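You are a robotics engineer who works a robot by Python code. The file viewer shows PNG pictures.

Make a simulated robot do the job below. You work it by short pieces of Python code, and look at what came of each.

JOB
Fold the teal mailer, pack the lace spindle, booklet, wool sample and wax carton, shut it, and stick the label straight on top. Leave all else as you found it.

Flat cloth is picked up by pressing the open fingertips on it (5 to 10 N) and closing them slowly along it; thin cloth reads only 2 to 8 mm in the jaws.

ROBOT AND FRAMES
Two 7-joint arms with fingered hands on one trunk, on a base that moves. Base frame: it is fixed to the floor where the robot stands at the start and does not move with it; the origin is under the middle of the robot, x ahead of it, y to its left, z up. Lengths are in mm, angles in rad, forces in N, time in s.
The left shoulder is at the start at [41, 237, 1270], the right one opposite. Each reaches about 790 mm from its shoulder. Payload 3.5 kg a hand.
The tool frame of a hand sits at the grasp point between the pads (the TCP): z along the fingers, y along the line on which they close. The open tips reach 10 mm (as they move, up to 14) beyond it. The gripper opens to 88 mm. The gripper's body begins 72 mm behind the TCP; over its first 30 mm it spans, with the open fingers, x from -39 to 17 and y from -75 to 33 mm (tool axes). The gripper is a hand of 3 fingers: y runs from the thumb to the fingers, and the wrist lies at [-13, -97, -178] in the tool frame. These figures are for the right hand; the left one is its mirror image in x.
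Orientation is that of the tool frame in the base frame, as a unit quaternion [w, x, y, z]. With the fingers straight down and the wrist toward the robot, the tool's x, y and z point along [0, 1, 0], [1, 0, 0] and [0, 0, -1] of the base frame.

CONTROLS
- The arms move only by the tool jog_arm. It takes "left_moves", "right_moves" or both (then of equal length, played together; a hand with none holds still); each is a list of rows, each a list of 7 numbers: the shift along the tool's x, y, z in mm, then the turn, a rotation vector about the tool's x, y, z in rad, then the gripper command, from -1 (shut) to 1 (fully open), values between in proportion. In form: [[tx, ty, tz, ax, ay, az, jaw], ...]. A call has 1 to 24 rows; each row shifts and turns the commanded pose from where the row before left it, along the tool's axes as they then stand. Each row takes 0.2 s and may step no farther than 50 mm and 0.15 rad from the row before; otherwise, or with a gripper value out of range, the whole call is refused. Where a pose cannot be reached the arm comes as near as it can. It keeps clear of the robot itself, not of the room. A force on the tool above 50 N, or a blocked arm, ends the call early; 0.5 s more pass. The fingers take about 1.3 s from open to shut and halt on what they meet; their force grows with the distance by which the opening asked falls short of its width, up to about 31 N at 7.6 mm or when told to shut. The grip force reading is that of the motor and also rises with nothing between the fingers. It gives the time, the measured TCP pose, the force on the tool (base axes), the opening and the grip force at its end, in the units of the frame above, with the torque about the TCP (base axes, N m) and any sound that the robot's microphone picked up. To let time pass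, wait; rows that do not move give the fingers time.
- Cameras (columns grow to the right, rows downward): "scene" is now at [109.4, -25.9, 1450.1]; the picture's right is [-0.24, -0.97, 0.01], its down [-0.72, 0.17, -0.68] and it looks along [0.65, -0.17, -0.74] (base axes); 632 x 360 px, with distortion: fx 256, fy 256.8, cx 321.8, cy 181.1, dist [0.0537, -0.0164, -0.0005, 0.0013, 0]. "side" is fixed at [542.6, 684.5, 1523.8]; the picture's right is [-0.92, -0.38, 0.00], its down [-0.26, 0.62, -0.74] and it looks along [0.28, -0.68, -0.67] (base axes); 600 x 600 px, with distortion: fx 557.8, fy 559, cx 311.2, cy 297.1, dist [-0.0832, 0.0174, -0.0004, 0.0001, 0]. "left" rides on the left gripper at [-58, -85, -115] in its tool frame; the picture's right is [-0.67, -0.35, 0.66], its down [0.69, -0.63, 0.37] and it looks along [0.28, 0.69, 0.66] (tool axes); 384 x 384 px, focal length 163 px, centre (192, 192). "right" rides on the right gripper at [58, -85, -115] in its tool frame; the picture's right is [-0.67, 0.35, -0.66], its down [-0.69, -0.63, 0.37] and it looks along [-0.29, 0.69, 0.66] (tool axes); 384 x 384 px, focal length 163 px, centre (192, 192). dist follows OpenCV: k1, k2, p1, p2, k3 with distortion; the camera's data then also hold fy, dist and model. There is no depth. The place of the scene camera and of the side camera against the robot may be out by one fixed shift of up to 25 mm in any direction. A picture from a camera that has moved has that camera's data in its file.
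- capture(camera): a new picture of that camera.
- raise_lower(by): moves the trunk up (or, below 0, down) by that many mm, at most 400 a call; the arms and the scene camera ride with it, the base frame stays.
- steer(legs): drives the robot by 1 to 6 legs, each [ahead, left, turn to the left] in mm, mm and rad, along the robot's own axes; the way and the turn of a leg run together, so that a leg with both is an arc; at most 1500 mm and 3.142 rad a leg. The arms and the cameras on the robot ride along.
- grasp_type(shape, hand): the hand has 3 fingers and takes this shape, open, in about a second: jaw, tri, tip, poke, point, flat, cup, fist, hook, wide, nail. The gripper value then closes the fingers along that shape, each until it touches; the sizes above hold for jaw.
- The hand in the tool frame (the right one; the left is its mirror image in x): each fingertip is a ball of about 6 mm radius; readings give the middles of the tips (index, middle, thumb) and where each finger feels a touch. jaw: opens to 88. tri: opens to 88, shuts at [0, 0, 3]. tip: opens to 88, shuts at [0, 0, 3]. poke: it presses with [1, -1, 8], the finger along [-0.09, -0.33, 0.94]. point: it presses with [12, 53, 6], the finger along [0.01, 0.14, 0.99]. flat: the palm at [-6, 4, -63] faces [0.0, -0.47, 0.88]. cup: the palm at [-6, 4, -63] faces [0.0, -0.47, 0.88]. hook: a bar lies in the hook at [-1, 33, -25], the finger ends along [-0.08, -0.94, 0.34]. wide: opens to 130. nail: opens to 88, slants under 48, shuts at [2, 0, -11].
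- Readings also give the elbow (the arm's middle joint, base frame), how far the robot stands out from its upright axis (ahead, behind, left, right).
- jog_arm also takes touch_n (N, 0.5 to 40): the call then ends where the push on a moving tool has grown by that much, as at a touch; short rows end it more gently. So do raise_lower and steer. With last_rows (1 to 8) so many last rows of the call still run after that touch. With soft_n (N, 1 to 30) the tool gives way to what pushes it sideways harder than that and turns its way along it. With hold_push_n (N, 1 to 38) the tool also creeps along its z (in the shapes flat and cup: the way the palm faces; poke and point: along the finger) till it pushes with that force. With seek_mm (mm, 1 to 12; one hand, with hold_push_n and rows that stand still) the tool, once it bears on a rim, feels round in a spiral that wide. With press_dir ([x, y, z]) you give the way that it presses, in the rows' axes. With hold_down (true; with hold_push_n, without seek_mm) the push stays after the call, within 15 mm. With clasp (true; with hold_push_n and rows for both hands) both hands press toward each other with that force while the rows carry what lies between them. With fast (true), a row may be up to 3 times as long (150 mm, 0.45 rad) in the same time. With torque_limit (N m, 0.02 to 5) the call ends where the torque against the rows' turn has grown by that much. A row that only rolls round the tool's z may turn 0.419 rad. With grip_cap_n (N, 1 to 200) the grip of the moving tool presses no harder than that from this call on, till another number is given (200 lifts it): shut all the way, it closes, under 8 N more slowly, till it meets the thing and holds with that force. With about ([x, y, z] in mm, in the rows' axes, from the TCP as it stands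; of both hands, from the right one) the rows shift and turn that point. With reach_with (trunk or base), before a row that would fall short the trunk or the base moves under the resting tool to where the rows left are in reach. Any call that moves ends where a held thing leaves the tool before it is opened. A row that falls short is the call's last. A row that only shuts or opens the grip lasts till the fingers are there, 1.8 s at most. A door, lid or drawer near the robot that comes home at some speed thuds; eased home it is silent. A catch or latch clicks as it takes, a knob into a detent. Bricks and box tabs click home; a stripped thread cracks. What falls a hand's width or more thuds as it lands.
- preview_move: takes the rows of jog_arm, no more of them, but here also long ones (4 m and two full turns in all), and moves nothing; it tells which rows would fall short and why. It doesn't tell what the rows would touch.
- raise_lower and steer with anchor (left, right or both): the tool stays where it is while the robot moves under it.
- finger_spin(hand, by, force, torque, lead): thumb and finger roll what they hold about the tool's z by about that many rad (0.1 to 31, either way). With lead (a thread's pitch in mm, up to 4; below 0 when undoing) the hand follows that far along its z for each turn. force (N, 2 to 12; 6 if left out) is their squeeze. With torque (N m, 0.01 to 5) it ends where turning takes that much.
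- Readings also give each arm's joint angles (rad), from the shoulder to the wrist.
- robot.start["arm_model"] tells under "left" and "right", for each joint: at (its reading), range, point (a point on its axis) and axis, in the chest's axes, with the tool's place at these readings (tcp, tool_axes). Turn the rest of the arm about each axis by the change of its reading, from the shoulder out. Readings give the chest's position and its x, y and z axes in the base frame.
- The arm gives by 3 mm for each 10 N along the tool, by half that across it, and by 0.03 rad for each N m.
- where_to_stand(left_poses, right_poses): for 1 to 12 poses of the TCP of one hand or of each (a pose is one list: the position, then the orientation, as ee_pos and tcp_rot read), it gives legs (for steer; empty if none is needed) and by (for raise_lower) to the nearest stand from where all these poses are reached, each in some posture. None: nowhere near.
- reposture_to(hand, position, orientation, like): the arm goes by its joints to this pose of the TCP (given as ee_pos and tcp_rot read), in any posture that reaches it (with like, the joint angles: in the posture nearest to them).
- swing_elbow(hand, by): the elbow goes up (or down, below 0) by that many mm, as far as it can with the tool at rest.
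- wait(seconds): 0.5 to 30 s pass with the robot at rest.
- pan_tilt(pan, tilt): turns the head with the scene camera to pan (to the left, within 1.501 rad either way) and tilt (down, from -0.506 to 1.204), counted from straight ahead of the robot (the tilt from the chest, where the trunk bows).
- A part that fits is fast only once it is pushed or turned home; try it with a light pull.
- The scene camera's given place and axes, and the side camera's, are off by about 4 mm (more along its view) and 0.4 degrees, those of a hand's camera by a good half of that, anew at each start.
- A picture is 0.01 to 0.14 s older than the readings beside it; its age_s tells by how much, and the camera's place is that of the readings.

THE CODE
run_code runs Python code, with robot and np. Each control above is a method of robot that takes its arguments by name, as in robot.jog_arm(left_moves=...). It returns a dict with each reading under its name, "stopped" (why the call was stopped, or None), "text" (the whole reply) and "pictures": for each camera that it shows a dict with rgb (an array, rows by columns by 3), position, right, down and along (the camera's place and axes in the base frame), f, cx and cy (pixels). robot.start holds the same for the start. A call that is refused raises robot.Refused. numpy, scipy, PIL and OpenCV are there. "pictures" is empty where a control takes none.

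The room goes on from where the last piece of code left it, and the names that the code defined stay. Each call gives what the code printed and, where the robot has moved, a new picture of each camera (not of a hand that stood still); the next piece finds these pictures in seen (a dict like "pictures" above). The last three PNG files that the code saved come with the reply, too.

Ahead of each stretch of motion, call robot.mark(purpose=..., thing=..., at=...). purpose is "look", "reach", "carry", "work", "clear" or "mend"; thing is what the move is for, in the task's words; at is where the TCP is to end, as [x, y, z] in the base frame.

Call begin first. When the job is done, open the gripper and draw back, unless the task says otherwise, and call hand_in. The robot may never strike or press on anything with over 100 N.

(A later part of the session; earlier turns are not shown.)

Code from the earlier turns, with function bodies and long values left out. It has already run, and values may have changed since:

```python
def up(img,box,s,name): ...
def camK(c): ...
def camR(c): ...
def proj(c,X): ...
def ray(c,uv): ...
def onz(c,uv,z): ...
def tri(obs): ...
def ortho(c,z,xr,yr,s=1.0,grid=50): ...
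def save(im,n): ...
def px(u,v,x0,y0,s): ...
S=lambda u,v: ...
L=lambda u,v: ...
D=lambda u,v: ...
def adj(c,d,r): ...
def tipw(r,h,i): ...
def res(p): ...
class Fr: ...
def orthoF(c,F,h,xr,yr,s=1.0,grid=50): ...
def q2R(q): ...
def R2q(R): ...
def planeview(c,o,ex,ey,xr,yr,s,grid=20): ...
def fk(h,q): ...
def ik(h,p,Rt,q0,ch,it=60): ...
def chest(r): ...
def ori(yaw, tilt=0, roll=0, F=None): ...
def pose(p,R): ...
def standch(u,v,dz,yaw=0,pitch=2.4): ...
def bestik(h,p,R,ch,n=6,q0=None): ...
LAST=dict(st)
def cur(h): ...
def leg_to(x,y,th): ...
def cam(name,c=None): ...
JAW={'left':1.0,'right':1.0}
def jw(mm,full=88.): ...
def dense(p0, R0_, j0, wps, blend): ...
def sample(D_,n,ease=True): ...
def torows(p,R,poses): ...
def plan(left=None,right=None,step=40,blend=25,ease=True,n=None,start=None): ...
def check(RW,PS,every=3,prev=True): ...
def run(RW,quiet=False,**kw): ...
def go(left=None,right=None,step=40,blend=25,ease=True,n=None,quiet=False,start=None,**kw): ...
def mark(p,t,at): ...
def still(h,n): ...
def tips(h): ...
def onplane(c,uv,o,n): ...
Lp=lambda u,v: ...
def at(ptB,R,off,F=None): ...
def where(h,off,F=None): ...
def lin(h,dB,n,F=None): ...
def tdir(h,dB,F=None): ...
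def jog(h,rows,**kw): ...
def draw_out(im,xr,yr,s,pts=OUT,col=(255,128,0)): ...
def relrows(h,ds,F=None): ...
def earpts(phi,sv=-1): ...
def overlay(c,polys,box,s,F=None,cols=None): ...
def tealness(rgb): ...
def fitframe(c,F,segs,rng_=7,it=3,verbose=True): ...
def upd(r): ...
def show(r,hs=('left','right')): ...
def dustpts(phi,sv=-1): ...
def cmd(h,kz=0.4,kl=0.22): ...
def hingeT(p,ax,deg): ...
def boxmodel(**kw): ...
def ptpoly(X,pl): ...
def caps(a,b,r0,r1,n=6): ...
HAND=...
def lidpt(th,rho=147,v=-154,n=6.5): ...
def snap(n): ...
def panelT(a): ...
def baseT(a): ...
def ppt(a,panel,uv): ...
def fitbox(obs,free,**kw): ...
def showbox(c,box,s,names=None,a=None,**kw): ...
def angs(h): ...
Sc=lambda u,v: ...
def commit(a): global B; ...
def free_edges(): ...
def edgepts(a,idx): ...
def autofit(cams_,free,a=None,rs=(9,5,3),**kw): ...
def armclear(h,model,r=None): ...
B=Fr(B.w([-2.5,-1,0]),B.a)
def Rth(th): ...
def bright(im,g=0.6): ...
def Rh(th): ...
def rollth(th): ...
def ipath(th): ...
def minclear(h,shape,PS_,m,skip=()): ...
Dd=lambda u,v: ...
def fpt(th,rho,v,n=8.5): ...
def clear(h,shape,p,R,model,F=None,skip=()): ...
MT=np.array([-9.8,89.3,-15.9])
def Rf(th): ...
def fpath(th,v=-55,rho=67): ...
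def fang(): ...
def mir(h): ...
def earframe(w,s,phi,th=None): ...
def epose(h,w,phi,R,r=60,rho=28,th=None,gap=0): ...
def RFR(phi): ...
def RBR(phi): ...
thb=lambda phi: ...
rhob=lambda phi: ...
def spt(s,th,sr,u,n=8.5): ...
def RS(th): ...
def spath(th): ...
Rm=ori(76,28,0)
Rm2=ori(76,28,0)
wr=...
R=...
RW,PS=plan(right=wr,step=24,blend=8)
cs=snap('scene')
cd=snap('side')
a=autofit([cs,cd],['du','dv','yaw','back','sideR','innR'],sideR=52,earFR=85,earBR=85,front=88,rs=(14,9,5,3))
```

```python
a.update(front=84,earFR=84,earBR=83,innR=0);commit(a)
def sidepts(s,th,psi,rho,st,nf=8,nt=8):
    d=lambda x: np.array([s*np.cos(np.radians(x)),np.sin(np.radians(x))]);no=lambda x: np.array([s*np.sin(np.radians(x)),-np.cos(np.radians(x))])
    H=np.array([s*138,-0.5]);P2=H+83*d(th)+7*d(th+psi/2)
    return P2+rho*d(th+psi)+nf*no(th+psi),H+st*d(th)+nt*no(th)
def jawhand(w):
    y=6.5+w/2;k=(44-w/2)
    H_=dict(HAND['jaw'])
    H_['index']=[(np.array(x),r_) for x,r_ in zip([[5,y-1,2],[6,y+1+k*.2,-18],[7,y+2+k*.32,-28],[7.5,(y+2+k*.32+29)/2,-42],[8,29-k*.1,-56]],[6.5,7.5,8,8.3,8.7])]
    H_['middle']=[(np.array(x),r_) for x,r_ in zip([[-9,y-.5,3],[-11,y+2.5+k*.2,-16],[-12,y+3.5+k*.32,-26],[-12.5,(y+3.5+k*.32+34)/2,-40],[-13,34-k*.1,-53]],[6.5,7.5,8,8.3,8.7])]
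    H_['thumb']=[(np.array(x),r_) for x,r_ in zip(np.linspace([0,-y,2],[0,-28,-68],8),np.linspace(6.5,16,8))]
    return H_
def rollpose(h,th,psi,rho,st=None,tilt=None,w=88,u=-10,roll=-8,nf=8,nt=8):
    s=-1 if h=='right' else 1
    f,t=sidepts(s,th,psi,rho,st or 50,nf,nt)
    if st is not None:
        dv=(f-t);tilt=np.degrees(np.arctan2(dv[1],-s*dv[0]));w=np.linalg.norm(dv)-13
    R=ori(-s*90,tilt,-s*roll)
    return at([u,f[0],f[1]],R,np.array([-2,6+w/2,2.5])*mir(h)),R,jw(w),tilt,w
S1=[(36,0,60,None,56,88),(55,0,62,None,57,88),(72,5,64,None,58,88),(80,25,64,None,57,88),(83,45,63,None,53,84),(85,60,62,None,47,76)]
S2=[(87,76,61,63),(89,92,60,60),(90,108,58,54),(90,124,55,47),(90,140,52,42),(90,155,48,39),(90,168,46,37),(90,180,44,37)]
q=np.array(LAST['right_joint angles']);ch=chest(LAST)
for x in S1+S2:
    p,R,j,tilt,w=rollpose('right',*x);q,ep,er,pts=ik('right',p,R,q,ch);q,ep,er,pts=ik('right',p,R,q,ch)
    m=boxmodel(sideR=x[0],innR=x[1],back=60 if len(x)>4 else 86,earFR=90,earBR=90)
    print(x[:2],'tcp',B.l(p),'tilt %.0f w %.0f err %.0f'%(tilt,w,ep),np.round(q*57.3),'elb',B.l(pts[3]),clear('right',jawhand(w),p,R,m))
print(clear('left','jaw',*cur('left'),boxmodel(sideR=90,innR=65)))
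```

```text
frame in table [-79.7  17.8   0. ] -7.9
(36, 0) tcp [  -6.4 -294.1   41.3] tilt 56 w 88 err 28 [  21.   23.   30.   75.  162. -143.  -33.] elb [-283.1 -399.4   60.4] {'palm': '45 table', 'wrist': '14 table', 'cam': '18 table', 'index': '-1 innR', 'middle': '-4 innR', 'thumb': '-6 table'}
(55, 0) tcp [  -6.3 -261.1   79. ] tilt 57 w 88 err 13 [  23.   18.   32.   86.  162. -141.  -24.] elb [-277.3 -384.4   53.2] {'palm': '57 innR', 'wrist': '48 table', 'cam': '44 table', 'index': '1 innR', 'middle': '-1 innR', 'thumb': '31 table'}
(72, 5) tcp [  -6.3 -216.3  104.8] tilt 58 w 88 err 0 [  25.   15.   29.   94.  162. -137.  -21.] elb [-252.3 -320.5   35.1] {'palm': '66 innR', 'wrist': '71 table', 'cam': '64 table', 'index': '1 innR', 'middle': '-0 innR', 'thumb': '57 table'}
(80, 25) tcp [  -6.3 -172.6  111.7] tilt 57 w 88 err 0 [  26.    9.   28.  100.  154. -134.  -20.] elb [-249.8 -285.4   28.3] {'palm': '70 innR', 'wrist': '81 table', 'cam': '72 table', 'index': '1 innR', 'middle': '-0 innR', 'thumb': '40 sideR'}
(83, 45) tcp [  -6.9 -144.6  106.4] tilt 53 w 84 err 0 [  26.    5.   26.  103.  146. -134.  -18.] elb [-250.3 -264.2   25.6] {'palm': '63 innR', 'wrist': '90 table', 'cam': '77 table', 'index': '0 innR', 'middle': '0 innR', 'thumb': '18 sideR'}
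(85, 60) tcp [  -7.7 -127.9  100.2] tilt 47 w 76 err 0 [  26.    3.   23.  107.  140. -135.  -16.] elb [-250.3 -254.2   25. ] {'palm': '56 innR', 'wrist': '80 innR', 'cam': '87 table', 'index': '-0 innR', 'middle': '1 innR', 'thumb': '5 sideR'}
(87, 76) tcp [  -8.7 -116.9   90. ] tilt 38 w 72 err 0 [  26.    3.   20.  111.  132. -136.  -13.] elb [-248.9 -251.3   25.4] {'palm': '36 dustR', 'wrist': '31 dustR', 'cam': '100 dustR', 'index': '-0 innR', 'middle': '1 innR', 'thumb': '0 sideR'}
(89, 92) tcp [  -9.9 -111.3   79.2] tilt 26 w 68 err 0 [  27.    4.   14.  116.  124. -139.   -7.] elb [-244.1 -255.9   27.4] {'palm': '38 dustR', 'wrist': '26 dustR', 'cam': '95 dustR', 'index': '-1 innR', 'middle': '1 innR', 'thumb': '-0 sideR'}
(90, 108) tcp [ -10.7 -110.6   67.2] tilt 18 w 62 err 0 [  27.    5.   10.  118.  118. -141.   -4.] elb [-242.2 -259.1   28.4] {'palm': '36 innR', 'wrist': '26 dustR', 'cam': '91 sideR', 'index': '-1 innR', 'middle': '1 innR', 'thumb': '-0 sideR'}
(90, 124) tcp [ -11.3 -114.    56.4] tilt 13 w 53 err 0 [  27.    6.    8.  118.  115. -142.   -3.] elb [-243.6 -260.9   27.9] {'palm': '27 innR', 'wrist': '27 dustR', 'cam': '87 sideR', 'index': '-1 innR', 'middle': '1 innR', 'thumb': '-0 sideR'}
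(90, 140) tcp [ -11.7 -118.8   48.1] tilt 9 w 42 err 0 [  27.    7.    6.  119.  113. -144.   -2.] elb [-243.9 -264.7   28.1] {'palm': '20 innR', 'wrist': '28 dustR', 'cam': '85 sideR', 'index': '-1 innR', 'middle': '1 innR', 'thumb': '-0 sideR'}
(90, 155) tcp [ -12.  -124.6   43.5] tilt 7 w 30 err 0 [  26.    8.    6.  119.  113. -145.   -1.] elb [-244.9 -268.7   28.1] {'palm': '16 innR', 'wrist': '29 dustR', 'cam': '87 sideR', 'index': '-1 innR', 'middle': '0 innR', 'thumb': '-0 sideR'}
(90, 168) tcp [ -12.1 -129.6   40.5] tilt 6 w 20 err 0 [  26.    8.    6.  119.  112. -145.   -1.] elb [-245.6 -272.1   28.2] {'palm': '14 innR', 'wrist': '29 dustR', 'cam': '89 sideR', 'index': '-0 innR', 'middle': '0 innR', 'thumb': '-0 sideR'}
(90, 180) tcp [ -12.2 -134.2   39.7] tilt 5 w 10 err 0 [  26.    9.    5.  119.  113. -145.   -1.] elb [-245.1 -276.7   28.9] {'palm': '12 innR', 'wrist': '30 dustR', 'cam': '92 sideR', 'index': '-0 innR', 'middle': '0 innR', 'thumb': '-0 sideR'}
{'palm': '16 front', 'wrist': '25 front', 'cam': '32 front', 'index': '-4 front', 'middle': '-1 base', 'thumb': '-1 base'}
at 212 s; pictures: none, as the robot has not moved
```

```python
def rollpose(h,th,psi,rho,st=None,tilt=None,w=88,u=-10,roll=-8,nf=8,nt=8,yaw=88):
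    s=-1 if h=='right' else 1
    f,t=sidepts(s,th,psi,rho,st or 50,nf,nt)
    if st is not None:
        dv=(f-t);tilt=np.degrees(np.arctan2(dv[1],-s*dv[0]));w=np.linalg.norm(dv)-13
    R=ori(-s*yaw,tilt,-s*roll)
    return at([u,f[0],f[1]],R,np.array([-2,6+w/2,2.5])*mir(h)),R,jw(w),tilt,w
S1=[(39,0,60,None,38,88),(55,0,62,None,40,88),(72,5,64,None,41,88),(80,25,63,None,41,88),(83,45,60,None,41,84),(85,62,58,None,40,74)]
Rq=ori(80,34,-4);pq=B.w([-120,-305,62])
Rm2=ori(76,28,0)
w0=[(at(fpt(92,63,-108),Rm2,MT),Rm2,None),(at([-122,-125,62],Rm2,MT),Rm2,None),(at([-125,-215,75],Rm2,MT),Rm2,None),(pq,Rq,None)]
RW,PS=plan(right=w0[1:],step=36,blend=14)
check(RW,PS,2,prev=False)
print(minclear('right','flat',PS['right'][1:],boxmodel()),clear('right','jaw',pq,Rq,boxmodel()))
q=np.array(LAST['right_joint angles']);ch=chest(LAST)
for P_ in PS['right']: q=ik('right',P_[0],P_[1],q,ch)[0]
for x in S1+S2:
    p,R,j,tilt,w=rollpose('right',*x);q,ep,er,pts=ik('right',p,R,q,ch)
    m=boxmodel(sideR=max(x[0],46),innR=x[1],back=60 if len(x)>4 else 86,earFR=90,earBR=90)
    print(x[:2],'tcp',B.l(p),'tilt %.0f w %.0f err %.0f'%(tilt,w,ep),np.round(q*57.3),'elb',B.l(pts[3]),clear('right',jawhand(w),p,R,m))
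```

```text
right 1 tcp [-149.3 -206.4    8.1] err 0 q [-18.  51.   2. 130. 122. -64. -53.] elb [-444.4 -479.4  136.4] wr [-177.8 -373.6  119.7]
right 3 tcp [-151.3 -271.2   17.6] err 0 q [-23.  55.  12. 123. 138. -72. -60.] elb [-459.5 -493.2  165.5] wr [-179.9 -438.4  129.1]
right 5 tcp [-126.3 -300.4   53.5] err 0 q [-19.  58.  16. 117. 152. -81. -64.] elb [-437.3 -504.4  173.5] wr [-152.2 -476.6  150.9]
right 6 tcp [-120. -305.   62.] err 0 q [-18.  59.  17. 115. 155. -83. -64.] elb [-430.9 -506.5  174.4] wr [-145.1 -483.1  155.9]
{'palm': '55 innR', 'wrist': '69 innR', 'cam': '136 innR', 'index': '41 innR', 'middle': '21 innR', 'thumb': '75 innR'} {'palm': '71 innR', 'wrist': '120 table', 'cam': '172 table', 'index': '44 innR', 'middle': '29 innR', 'thumb': '77 table'}
(39, 0) tcp [  -9.4 -300.6   58.9] tilt 38 w 88 err 0 [ 13.  59.  -2.  90. 162. -96. -66.] elb [-301.6 -494.9  151.2] {'palm': '56 innR', 'wrist': '81 table', 'cam': '79 table', 'index': '13 innR', 'middle': '11 innR', 'thumb': '22 table'}
(55, 0) tcp [  -9.2 -271.7   89.2] tilt 40 w 88 err 0 [ 14.  59.  -1.  97. 161. -91. -63.] elb [-298.4 -495.   152.6] {'palm': '52 innR', 'wrist': '107 table', 'cam': '100 table', 'index': '0 innR', 'middle': '-2 innR', 'thumb': '51 table'}
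(72, 5) tcp [  -9.1 -227.1  114.8] tilt 41 w 88 err 0 [ 16.  58.  -3. 104. 156. -83. -58.] elb [-288.2 -490.3  149.2] {'palm': '60 innR', 'wrist': '121 innR', 'cam': '120 table', 'index': '1 innR', 'middle': '-0 innR', 'thumb': '76 table'}
(80, 25) tcp [  -9.1 -183.   120.3] tilt 41 w 88 err 0 [ 19.  56.  -7. 109. 149. -75. -56.] elb [-274.4 -480.   140.3] {'palm': '69 innR', 'wrist': '125 innR', 'cam': '124 table', 'index': '0 innR', 'middle': '0 innR', 'thumb': '60 sideR'}
(83, 45) tcp [  -9.2 -153.5  111.2] tilt 41 w 84 err 0 [ 21.  53. -10. 111. 143. -71. -55.] elb [-266.  -468.5  129.1] {'palm': '67 innR', 'wrist': '106 innR', 'cam': '115 table', 'index': '-0 innR', 'middle': '1 innR', 'thumb': '33 sideR'}
(85, 62) tcp [  -9.6 -132.5  101. ] tilt 40 w 74 err 0 [ 23.  51. -13. 112. 138. -68. -53.] elb [-259.4 -460.2  122.3] {'palm': '59 innR', 'wrist': '86 innR', 'cam': '107 table', 'index': '-0 innR', 'middle': '1 innR', 'thumb': '12 sideR'}
(87, 76) tcp [  -9.9 -117.    90. ] tilt 38 w 72 err 0 [ 24.  50. -17. 113. 132. -66. -51.] elb [-252.5 -455.4  120.3] {'palm': '40 dustR', 'wrist': '35 dustR', 'cam': '101 sideR', 'index': '-1 innR', 'middle': '1 innR', 'thumb': '0 sideR'}
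(89, 92) tcp [ -11.2 -111.3   79.2] tilt 26 w 68 err 0 [ 30.  56. -24. 118. 119. -62. -39.] elb [-229.7 -466.7  149.4] {'palm': '42 dustR', 'wrist': '31 dustR', 'cam': '95 sideR', 'index': '-1 innR', 'middle': '1 innR', 'thumb': '0 sideR'}
(90, 108) tcp [ -12.  -110.6   67.2] tilt 18 w 62 err 0 [ 35.  58. -30. 120. 110. -63. -29.] elb [-213.8 -468.3  165.3] {'palm': '36 innR', 'wrist': '30 dustR', 'cam': '89 sideR', 'index': '-1 innR', 'middle': '1 innR', 'thumb': '-0 sideR'}
(90, 124) tcp [ -12.4 -113.9   56.4] tilt 13 w 53 err 0 [ 37.  58. -32. 120. 106. -64. -25.] elb [-207.6 -467.8  170.7] {'palm': '27 innR', 'wrist': '31 dustR', 'cam': '85 sideR', 'index': '-1 innR', 'middle': '1 innR', 'thumb': '-0 sideR'}
(90, 140) tcp [ -12.7 -118.8   48.1] tilt 9 w 42 err 0 [ 39.  59. -35. 121. 103. -66. -21.] elb [-202.  -467.5  176.1] {'palm': '20 innR', 'wrist': '32 dustR', 'cam': '83 sideR', 'index': '-0 innR', 'middle': '0 innR', 'thumb': '-0 sideR'}
(90, 155) tcp [ -12.7 -124.6   43.5] tilt 7 w 30 err 0 [ 39.  60. -36. 121. 102. -67. -20.] elb [-201.9 -469.   178.9] {'palm': '16 innR', 'wrist': '32 dustR', 'cam': '85 sideR', 'index': '-0 innR', 'middle': '0 innR', 'thumb': '-0 sideR'}
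(90, 168) tcp [ -12.7 -129.5   40.5] tilt 6 w 20 err 0 [ 39.  60. -36. 121. 102. -68. -19.] elb [-202.2 -470.4  180.9] {'palm': '14 innR', 'wrist': '32 dustR', 'cam': '87 sideR', 'index': '-0 innR', 'middle': '0 innR', 'thumb': '-0 sideR'}
(90, 180) tcp [ -12.6 -134.1   39.7] tilt 5 w 10 err 0 [ 39.  61. -36. 121. 102. -68. -19.] elb [-202.4 -472.1  183.8] {'palm': '12 innR', 'wrist': '32 dustR', 'cam': '89 sideR', 'index': '-0 innR', 'middle': '-0 innR', 'thumb': '-0 sideR'}
at 212 s; pictures: none, as the robot has not moved
```

```python
Rq=ori(76,33,-4);pq=B.w([-112,-312,58])
w0=[(at([-122,-125,62],Rm2,MT),Rm2,None),(at([-125,-215,72],Rm2,MT),Rm2,None),(pq,Rq,None)]
mark('reach','teal mailer right inner wall',rollpose('right',*S1[0])[0])
r=go(right=w0,step=36,blend=14,quiet=True)
r=upd(robot.grasp_type(shape='jaw',hand='right'));show(r,['right']);JAW['right']=1.0
cs=snap('scene');cd=snap('side')
a=autofit([cs,cd],['du','dv','yaw','back','sideR','innR'],front=80)
save(showbox(cs,(250,80,520,260),4,a=a),'s1.png');save(showbox(cd,(300,220,510,470),4,a=a),'s2.png')
```

```text
t 215.3 stopped None
  ( left F [ 2.8  0.5 18.8] hold 18 elb h 278 )
  right B [-111.5 -313.2   57.8] F [ 0.4 -0.1 -0.3] w 82.8 gf 0.2 elb [-441.7 -502.2  169.6] q [-20.  58.  19. 116. 151. -79. -63.]
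{'du': 0.4, 'dv': 0.4, 'yaw': -0.0, 'back': 60.6, 'sideR': 45.1, 'innR': -0.0} n [177, 158] mad 0.40
at 216 s; pictures: scene, right, side, s1.png, s2.png
```

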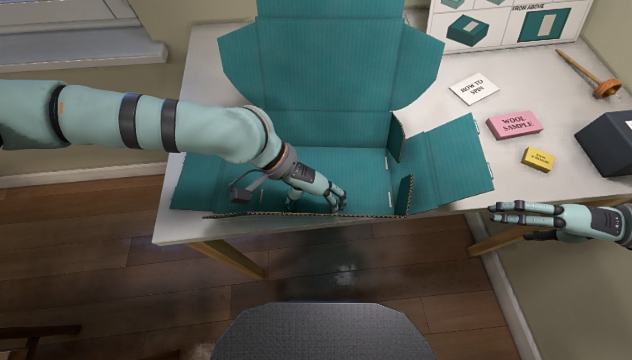

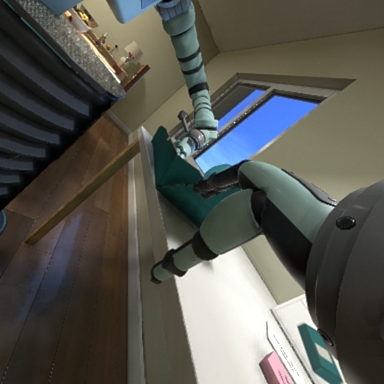

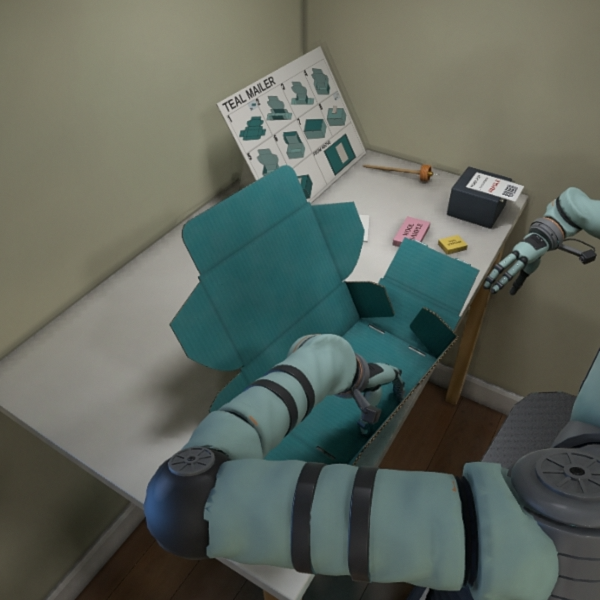

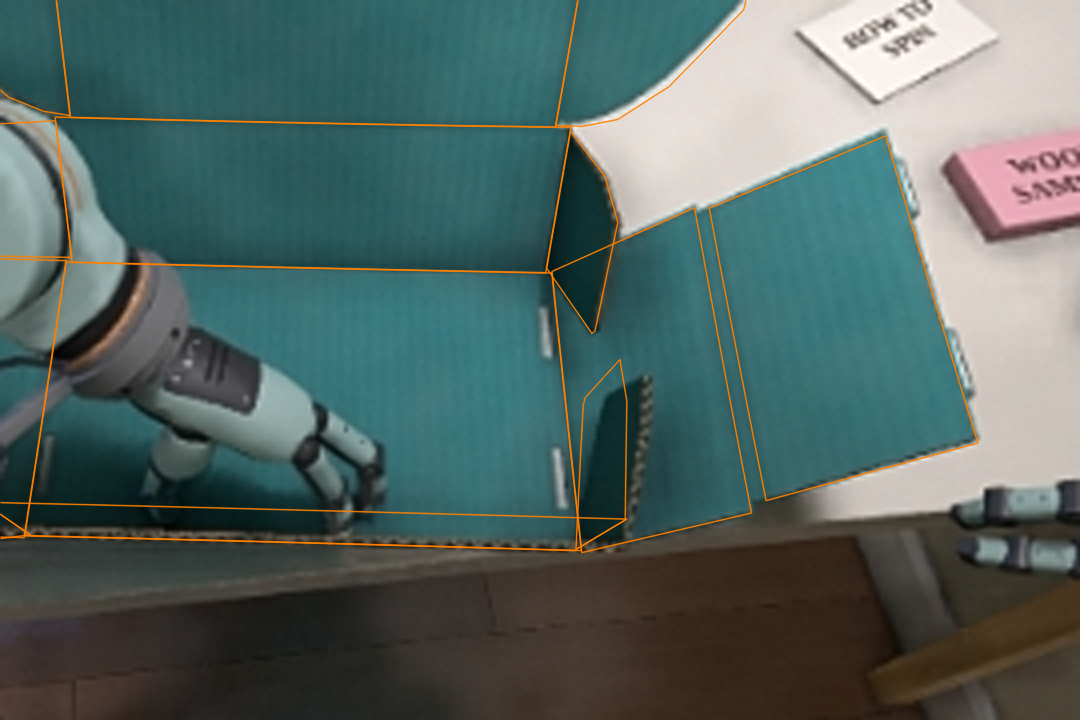

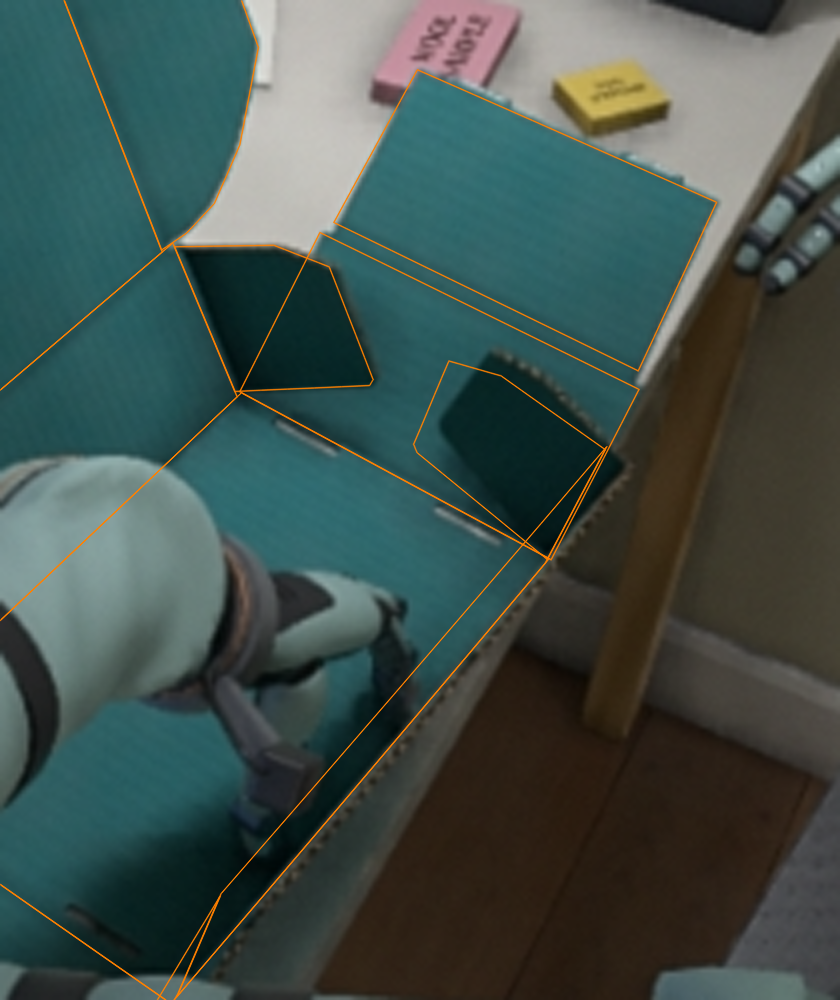

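```python
a.update(front=72,earFR=75);commit(a)
S1=[(38,0,60,None,36,88,-14,-6,8,8,78),(55,0,62,None,39,88,-12,-7,8,8,82),(72,5,64,None,41,88,-10,-8,8,8,85),(80,25,63,None,41,88),(83,45,60,None,41,84),(85,62,58,None,40,74)]
wr=[rollpose('right',*x)[:3] for x in S1]
RW,PS=plan(right=wr,step=20,blend=8)
print(len(RW['right']),np.round([(x[6]+1)*44 for x in RW['right']],1));check(RW,PS,4,prev=False)
print(minclear('right','jaw',PS['right'][:6],boxmodel()))
mark('work','teal mailer right inner wall',wr[-1][0])
r=run(RW)
cs=snap('scene');cd=snap('side')
a=autofit([cs,cd],['du','dv','yaw','back','sideR','innR'],sideR=83,innR=64,earFR=90,earBR=90)
save(showbox(cs,(250,80,520,260),4,a=a),'s1.png');save(showbox(cd,(300,220,510,470),4,a=a),'s2.png')
```

```text
frame in table [-79.2  18.1   0. ] -8.0
16 [88.  88.  88.  88.  88.  88.  88.  88.  88.  88.  88.  88.  86.3 83.2 76.9 74. ]
right 3 tcp [ -43.9 -305.1   58. ] err 0 q [ -2.  59.   8. 104. 152. -81. -63.] elb [-366.3 -503.5  152.7] wr [ -79.7 -483.4  148. ]
right 7 tcp [ -14.9 -261.9   95.5] err 0 q [  9.  58.   2. 104. 155. -82. -60.] elb [-317.9 -497.1  148.2] wr [ -35.7 -448.6  172.2]
right 11 tcp [  -9.4 -189.3  119.4] err 0 q [ 19.  55.  -5. 109. 149. -76. -55.] elb [-278.1 -481.   138.8] wr [ -14.6 -379.1  191.1]
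right 15 tcp [  -9.6 -132.5  101. ] err 0 q [ 23.  50. -13. 112. 137. -69. -53.] elb [-259.6 -458.9  119.7] wr [ -13.9 -321.   176. ]
{'palm': '45 innR', 'wrist': '85 table', 'cam': '105 table', 'index': '-4 innR', 'middle': '-4 innR', 'thumb': '24 table'}
t 219.5 stopped None
  ( left F [ 2.2 -0.1 18.4] hold 18 elb h 281 )
  right B [ -12.4 -132.1  102.4] F [ 0.3 -2.1 -0.3] w 68.7 gf 0.1 elb [-262.2 -458.1  114.5] q [ 22.  49. -12. 113. 137. -70. -52.]
     right_touch [[6.8, 38.9, 10.8], None, None]
{'du': 0.6, 'dv': 0.4, 'yaw': 0.0, 'back': 61.1, 'sideR': 102.0, 'innR': 29.4} n [160, 179] mad 0.39
at 220 s; pictures: scene, right, side, s1.png, s2.png
```

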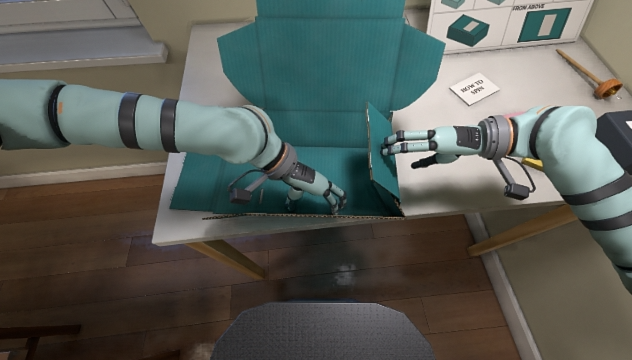

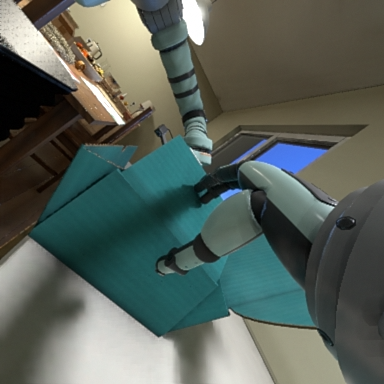

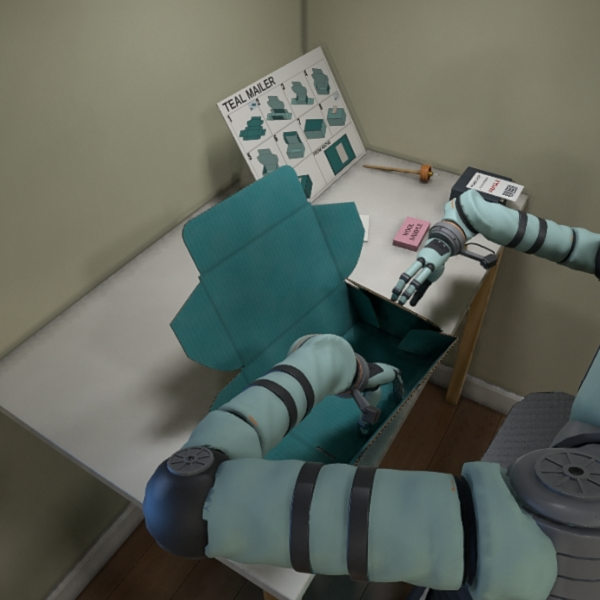

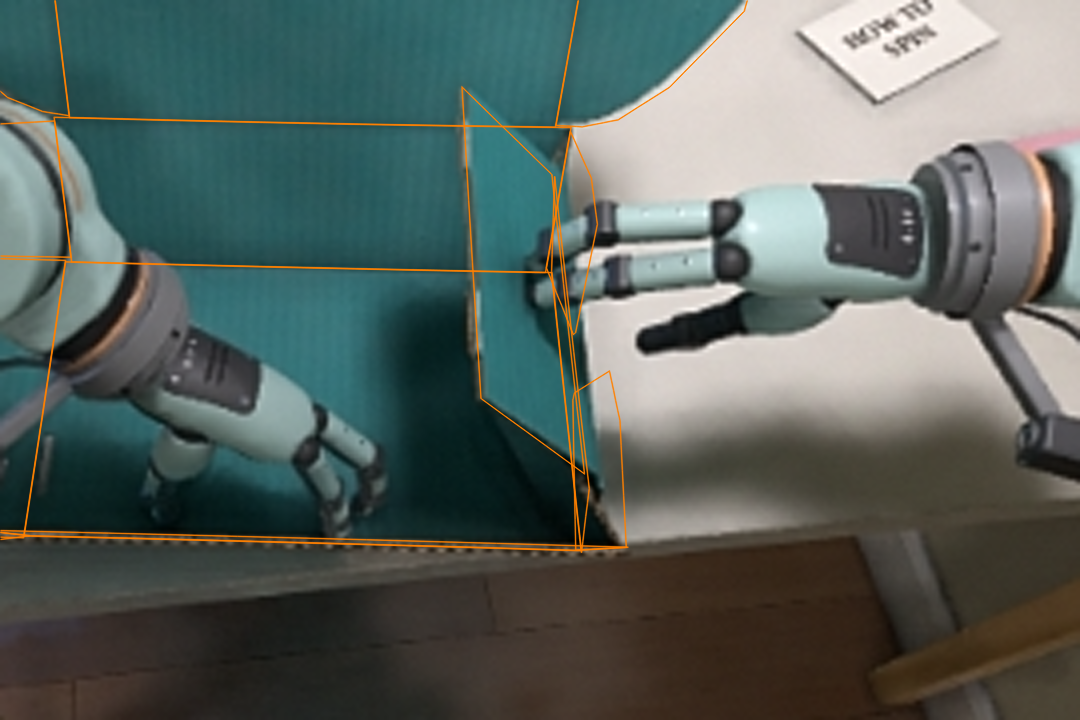

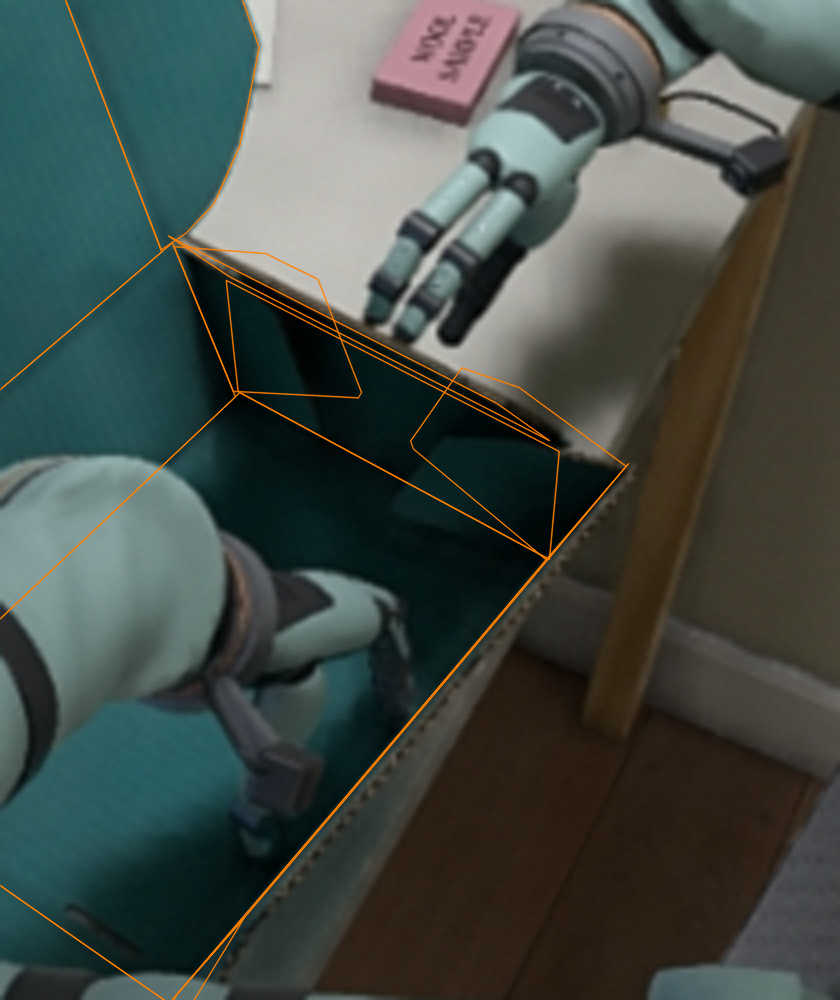

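```python
a.update(earFR=122,earBR=118,front=70);commit(a)
def rollpose2(h,th,psi,rho,tht=90,st=60,u=-10,roll=-8,nf=10,nt=8,yaw=88):
    s=-1 if h=='right' else 1
    f,_=sidepts(s,th,psi,rho,st,nf,nt);_,t=sidepts(s,tht,psi,rho,st,nf,nt)
    dv=f-t;tilt=np.degrees(np.arctan2(dv[1],-s*dv[0]));w=min(np.linalg.norm(dv)-13,88)
    R=ori(-s*yaw,tilt,-s*roll)
    return at([u,f[0],f[1]],R,np.array([-2,6+w/2,2.5])*mir(h)),R,jw(w),tilt,w
S=[(101,31,58,90,76),(100,38,66,90,76),(98,54,66,90,70),(96,70,64,90,64)]
for x in S:
    p,R,j,tilt,w=rollpose2('right',*x);print(x,B.l(p),'tilt %.0f w %.0f'%(tilt,w),clear('right',jawhand(w),p,R,boxmodel(sideR=x[0],innR=x[1])))
wr=[(rollpose2('right',*x)[0],rollpose2('right',*x)[1],rollpose2('right',*x)[2]) for x in S]
RW,PS=plan(right=wr,step=12,blend=5)
print(len(RW['right']),np.round([(x[6]+1)*44 for x in RW['right']],1),tips('right'));check(RW,PS,3,prev=False)
```

```text
frame in table [-78.6  18.4   0. ] -7.9
(101, 31, 58, 90, 76) [  -9.1 -118.4  108.4] tilt 47 w 72 {'palm': '66 innR', 'wrist': '96 innR', 'cam': '97 table', 'index': '2 innR', 'middle': '3 innR', 'thumb': '15 sideR'}
(100, 38, 66, 90, 76) [  -9.1 -113.3  109.4] tilt 43 w 80 {'palm': '65 innR', 'wrist': '93 innR', 'cam': '107 table', 'index': '2 innR', 'middle': '3 innR', 'thumb': '14 sideR'}
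(98, 54, 66, 90, 70) [  -9.7 -108.6  100.7] tilt 37 w 83 {'palm': '60 innR', 'wrist': '84 innR', 'cam': '109 front', 'index': '2 innR', 'middle': '3 innR', 'thumb': '10 sideR'}
(96, 70, 64, 90, 64) [ -10.3 -106.4   90.3] tilt 31 w 82 {'palm': '53 innR', 'wrist': '76 innR', 'cam': '104 sideR', 'index': '2 innR', 'middle': '3 innR', 'thumb': '7 sideR'}
8 [73.4 72.2 76.7 81.  82.7 82.7 82.  81.6] [[ -18.7 -102.7  120.5]
 [  -5.3 -100.5  126.6]
 [ -10.3 -151.6   81.3]]
right 2 tcp [  -9.1 -115.4  109. ] err 0 q [ 23.  46. -12. 111. 137. -69. -53.] elb [-257.3 -442.9  103.9] wr [ -11.5 -309.3  169.2]
right 5 tcp [  -9.9 -107.8   96.9] err 0 q [ 27.  50. -18. 115. 127. -65. -45.] elb [-242.3 -453.4  123. ] wr [ -16.2 -288.7  188.7]
right 7 tcp [ -10.3 -106.4   90.3] err 0 q [ 28.  51. -20. 116. 123. -65. -42.] elb [-237.1 -456.   129.3] wr [ -18.  -281.3  193.1]
at 220 s; pictures: none, as the robot has not moved
```

```python
S=[(101,31,58,None,45,80),(100,38,66,None,43,80),(98,54,66,None,37,80),(96,70,64,None,31,80)]
wr=[rollpose('right',*x,nf=10)[:3] for x in S]
RW,PS=plan(right=wr,step=12,blend=5)
for x in RW['right']: x[6]=jw(80)
mark('work','teal mailer right inner wall',wr[-1][0])
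r=run(RW)
print(tips('right'))
cs=snap('scene');cd=snap('side')
a=autofit([cs,cd],['du','dv','yaw','back','sideR','innR'],sideR=96,innR=70,earFR=115,earBR=115)
save(showbox(cs,(250,80,520,260),4,a=a),'s1.png');save(showbox(cd,(300,220,510,470),4,a=a),'s2.png')
```

```text
t 221.9 stopped None
  ( left F [ 3.8 -2.  17.9] hold 18 elb h 279 )
  right B [  -9.4 -105.8   89.9] F [-0.1  0.1  3.5] w 79.6 gf 0.0 elb [-237.9 -455.4  126.9] q [ 28.  52. -19. 117. 121. -64. -40.]
     right_touch [[5.5, 46.0, 7.4], [-6.5, 49.9, 9.6], None]
[[ -15.5  -63.9  110.1]
 [  -1.1  -64.1  112.6]
 [  -7.  -145.1   64.8]]
{'du': 0.0, 'dv': 0.2, 'yaw': -0.0, 'back': 63.6, 'sideR': 97.7, 'innR': 99.0} n [168, 152] mad 0.56
at 222 s; pictures: scene, right, side, s1.png, s2.png
```

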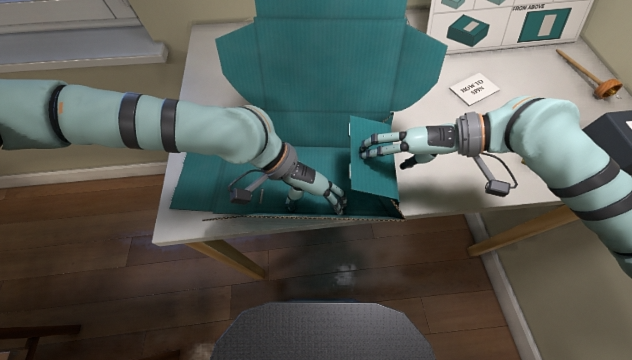

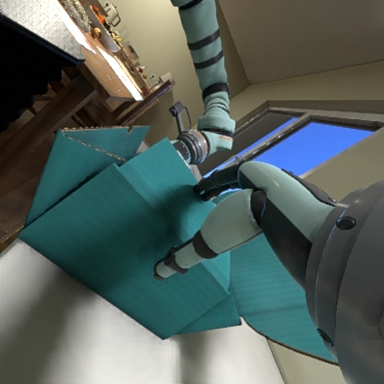

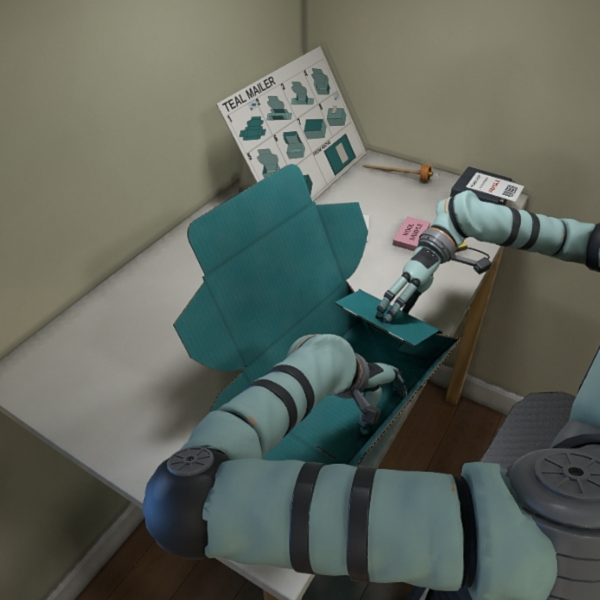

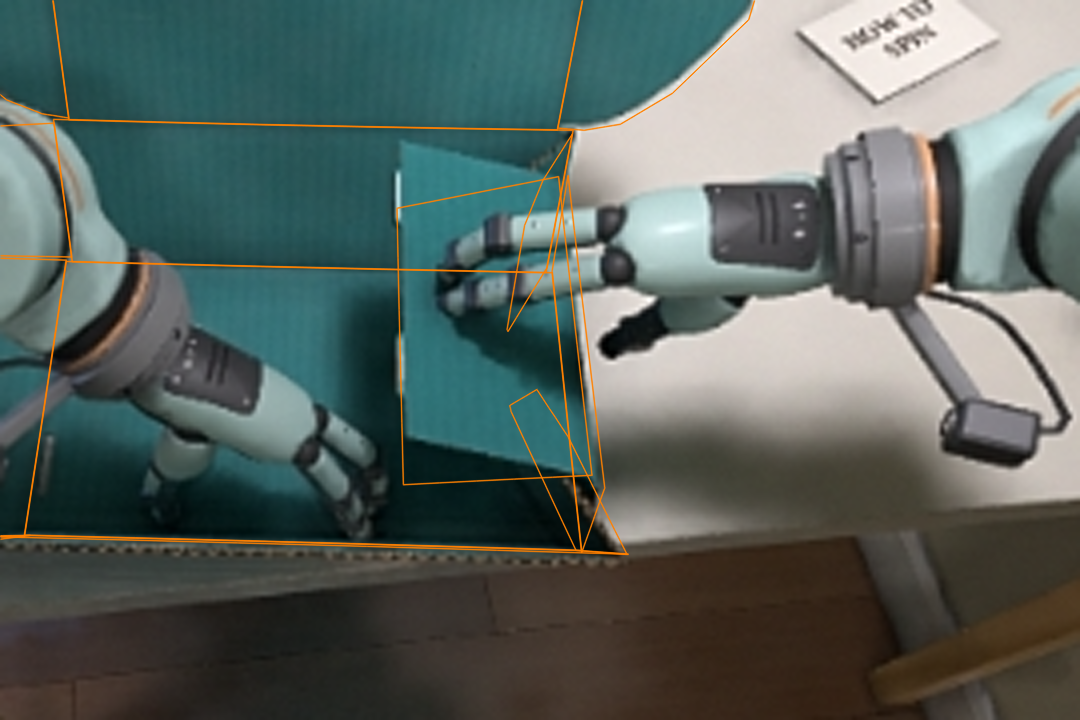

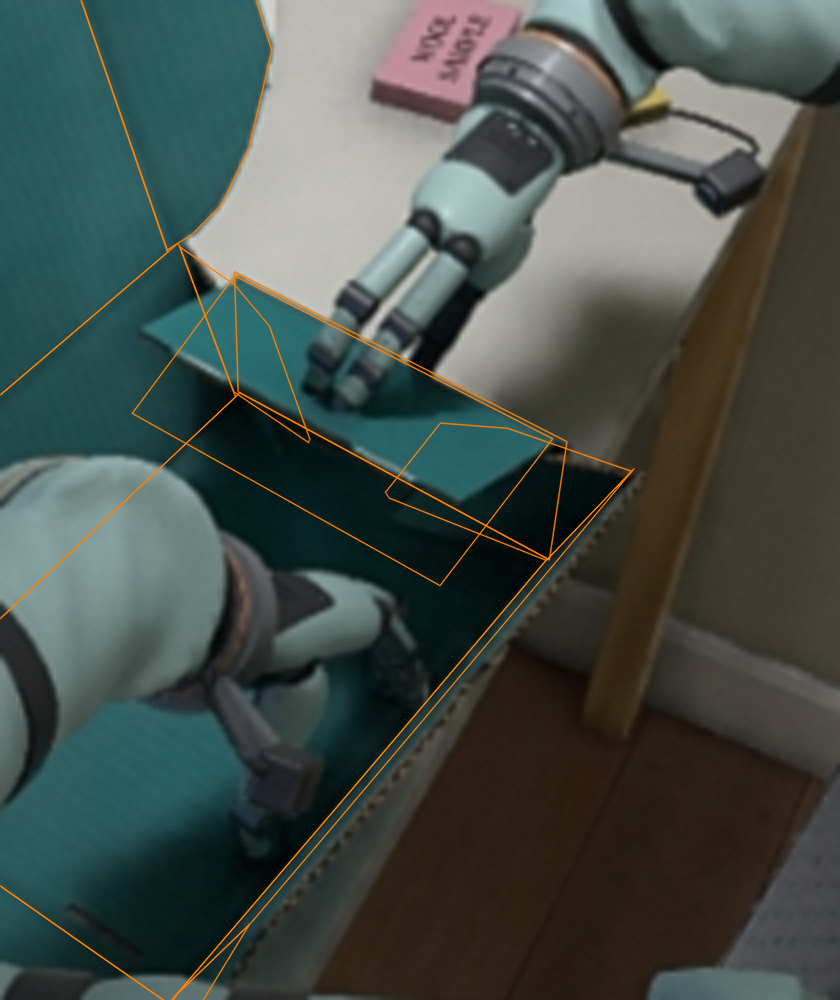

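```python
a.update(sideR=98,innR=66,front=68,earFR=118,earBR=116);commit(a)
p,R,j,tilt,w=rollpose2('right',89,73,58,90,62);print(B.l(p),tilt,w)
RW,PS=plan(right=[(p,R,j)],step=5,start={'right':cmd('right')})
print(np.round([(x[6]+1)*44 for x in RW['right']],1))
for x in RW['right']: x[6]=j
r=run(RW)
print(tips('right'))
cs=snap('scene');cd=snap('side')
a=autofit([cs,cd],['du','dv','yaw','back'],sideR=90,innR=71,earFR=112,earBR=112)
save(showbox(cs,(250,80,520,260),4,a=a),'s1.png');save(showbox(cd,(300,220,510,470),4,a=a),'s2.png')
```

```text
frame in table [-78.5  18.6   0. ] -8.0
[  -9.7 -115.9   90.7] 40.80489037796103 69.81705085338447
[79.3 78.  76.7 75.3 74.  72.6 71.3 70.3 69.8]
t 226.3 stopped None
  ( left F [ 3.5 -1.4 18.1] hold 18 elb h 279 )
  right B [  -9.3 -116.8   90.7] F [-0.3 -0.4  1.4] w 70.7 gf 0.2 elb [-258.6 -445.6  105. ] q [ 23.  47. -14. 113. 134. -68. -52.]
     right_touch [[7.3, 42.2, 8.8], None, None]
[[ -16.8  -83.   114.4]
 [  -2.7  -84.7  116. ]
 [  -6.1 -146.8   61.1]]
{'du': 1.9, 'dv': -0.9, 'yaw': 0.3, 'back': 63.6} n [172, 155] mad 0.65
at 227 s; pictures: scene, right, side, s1.png, s2.png
```

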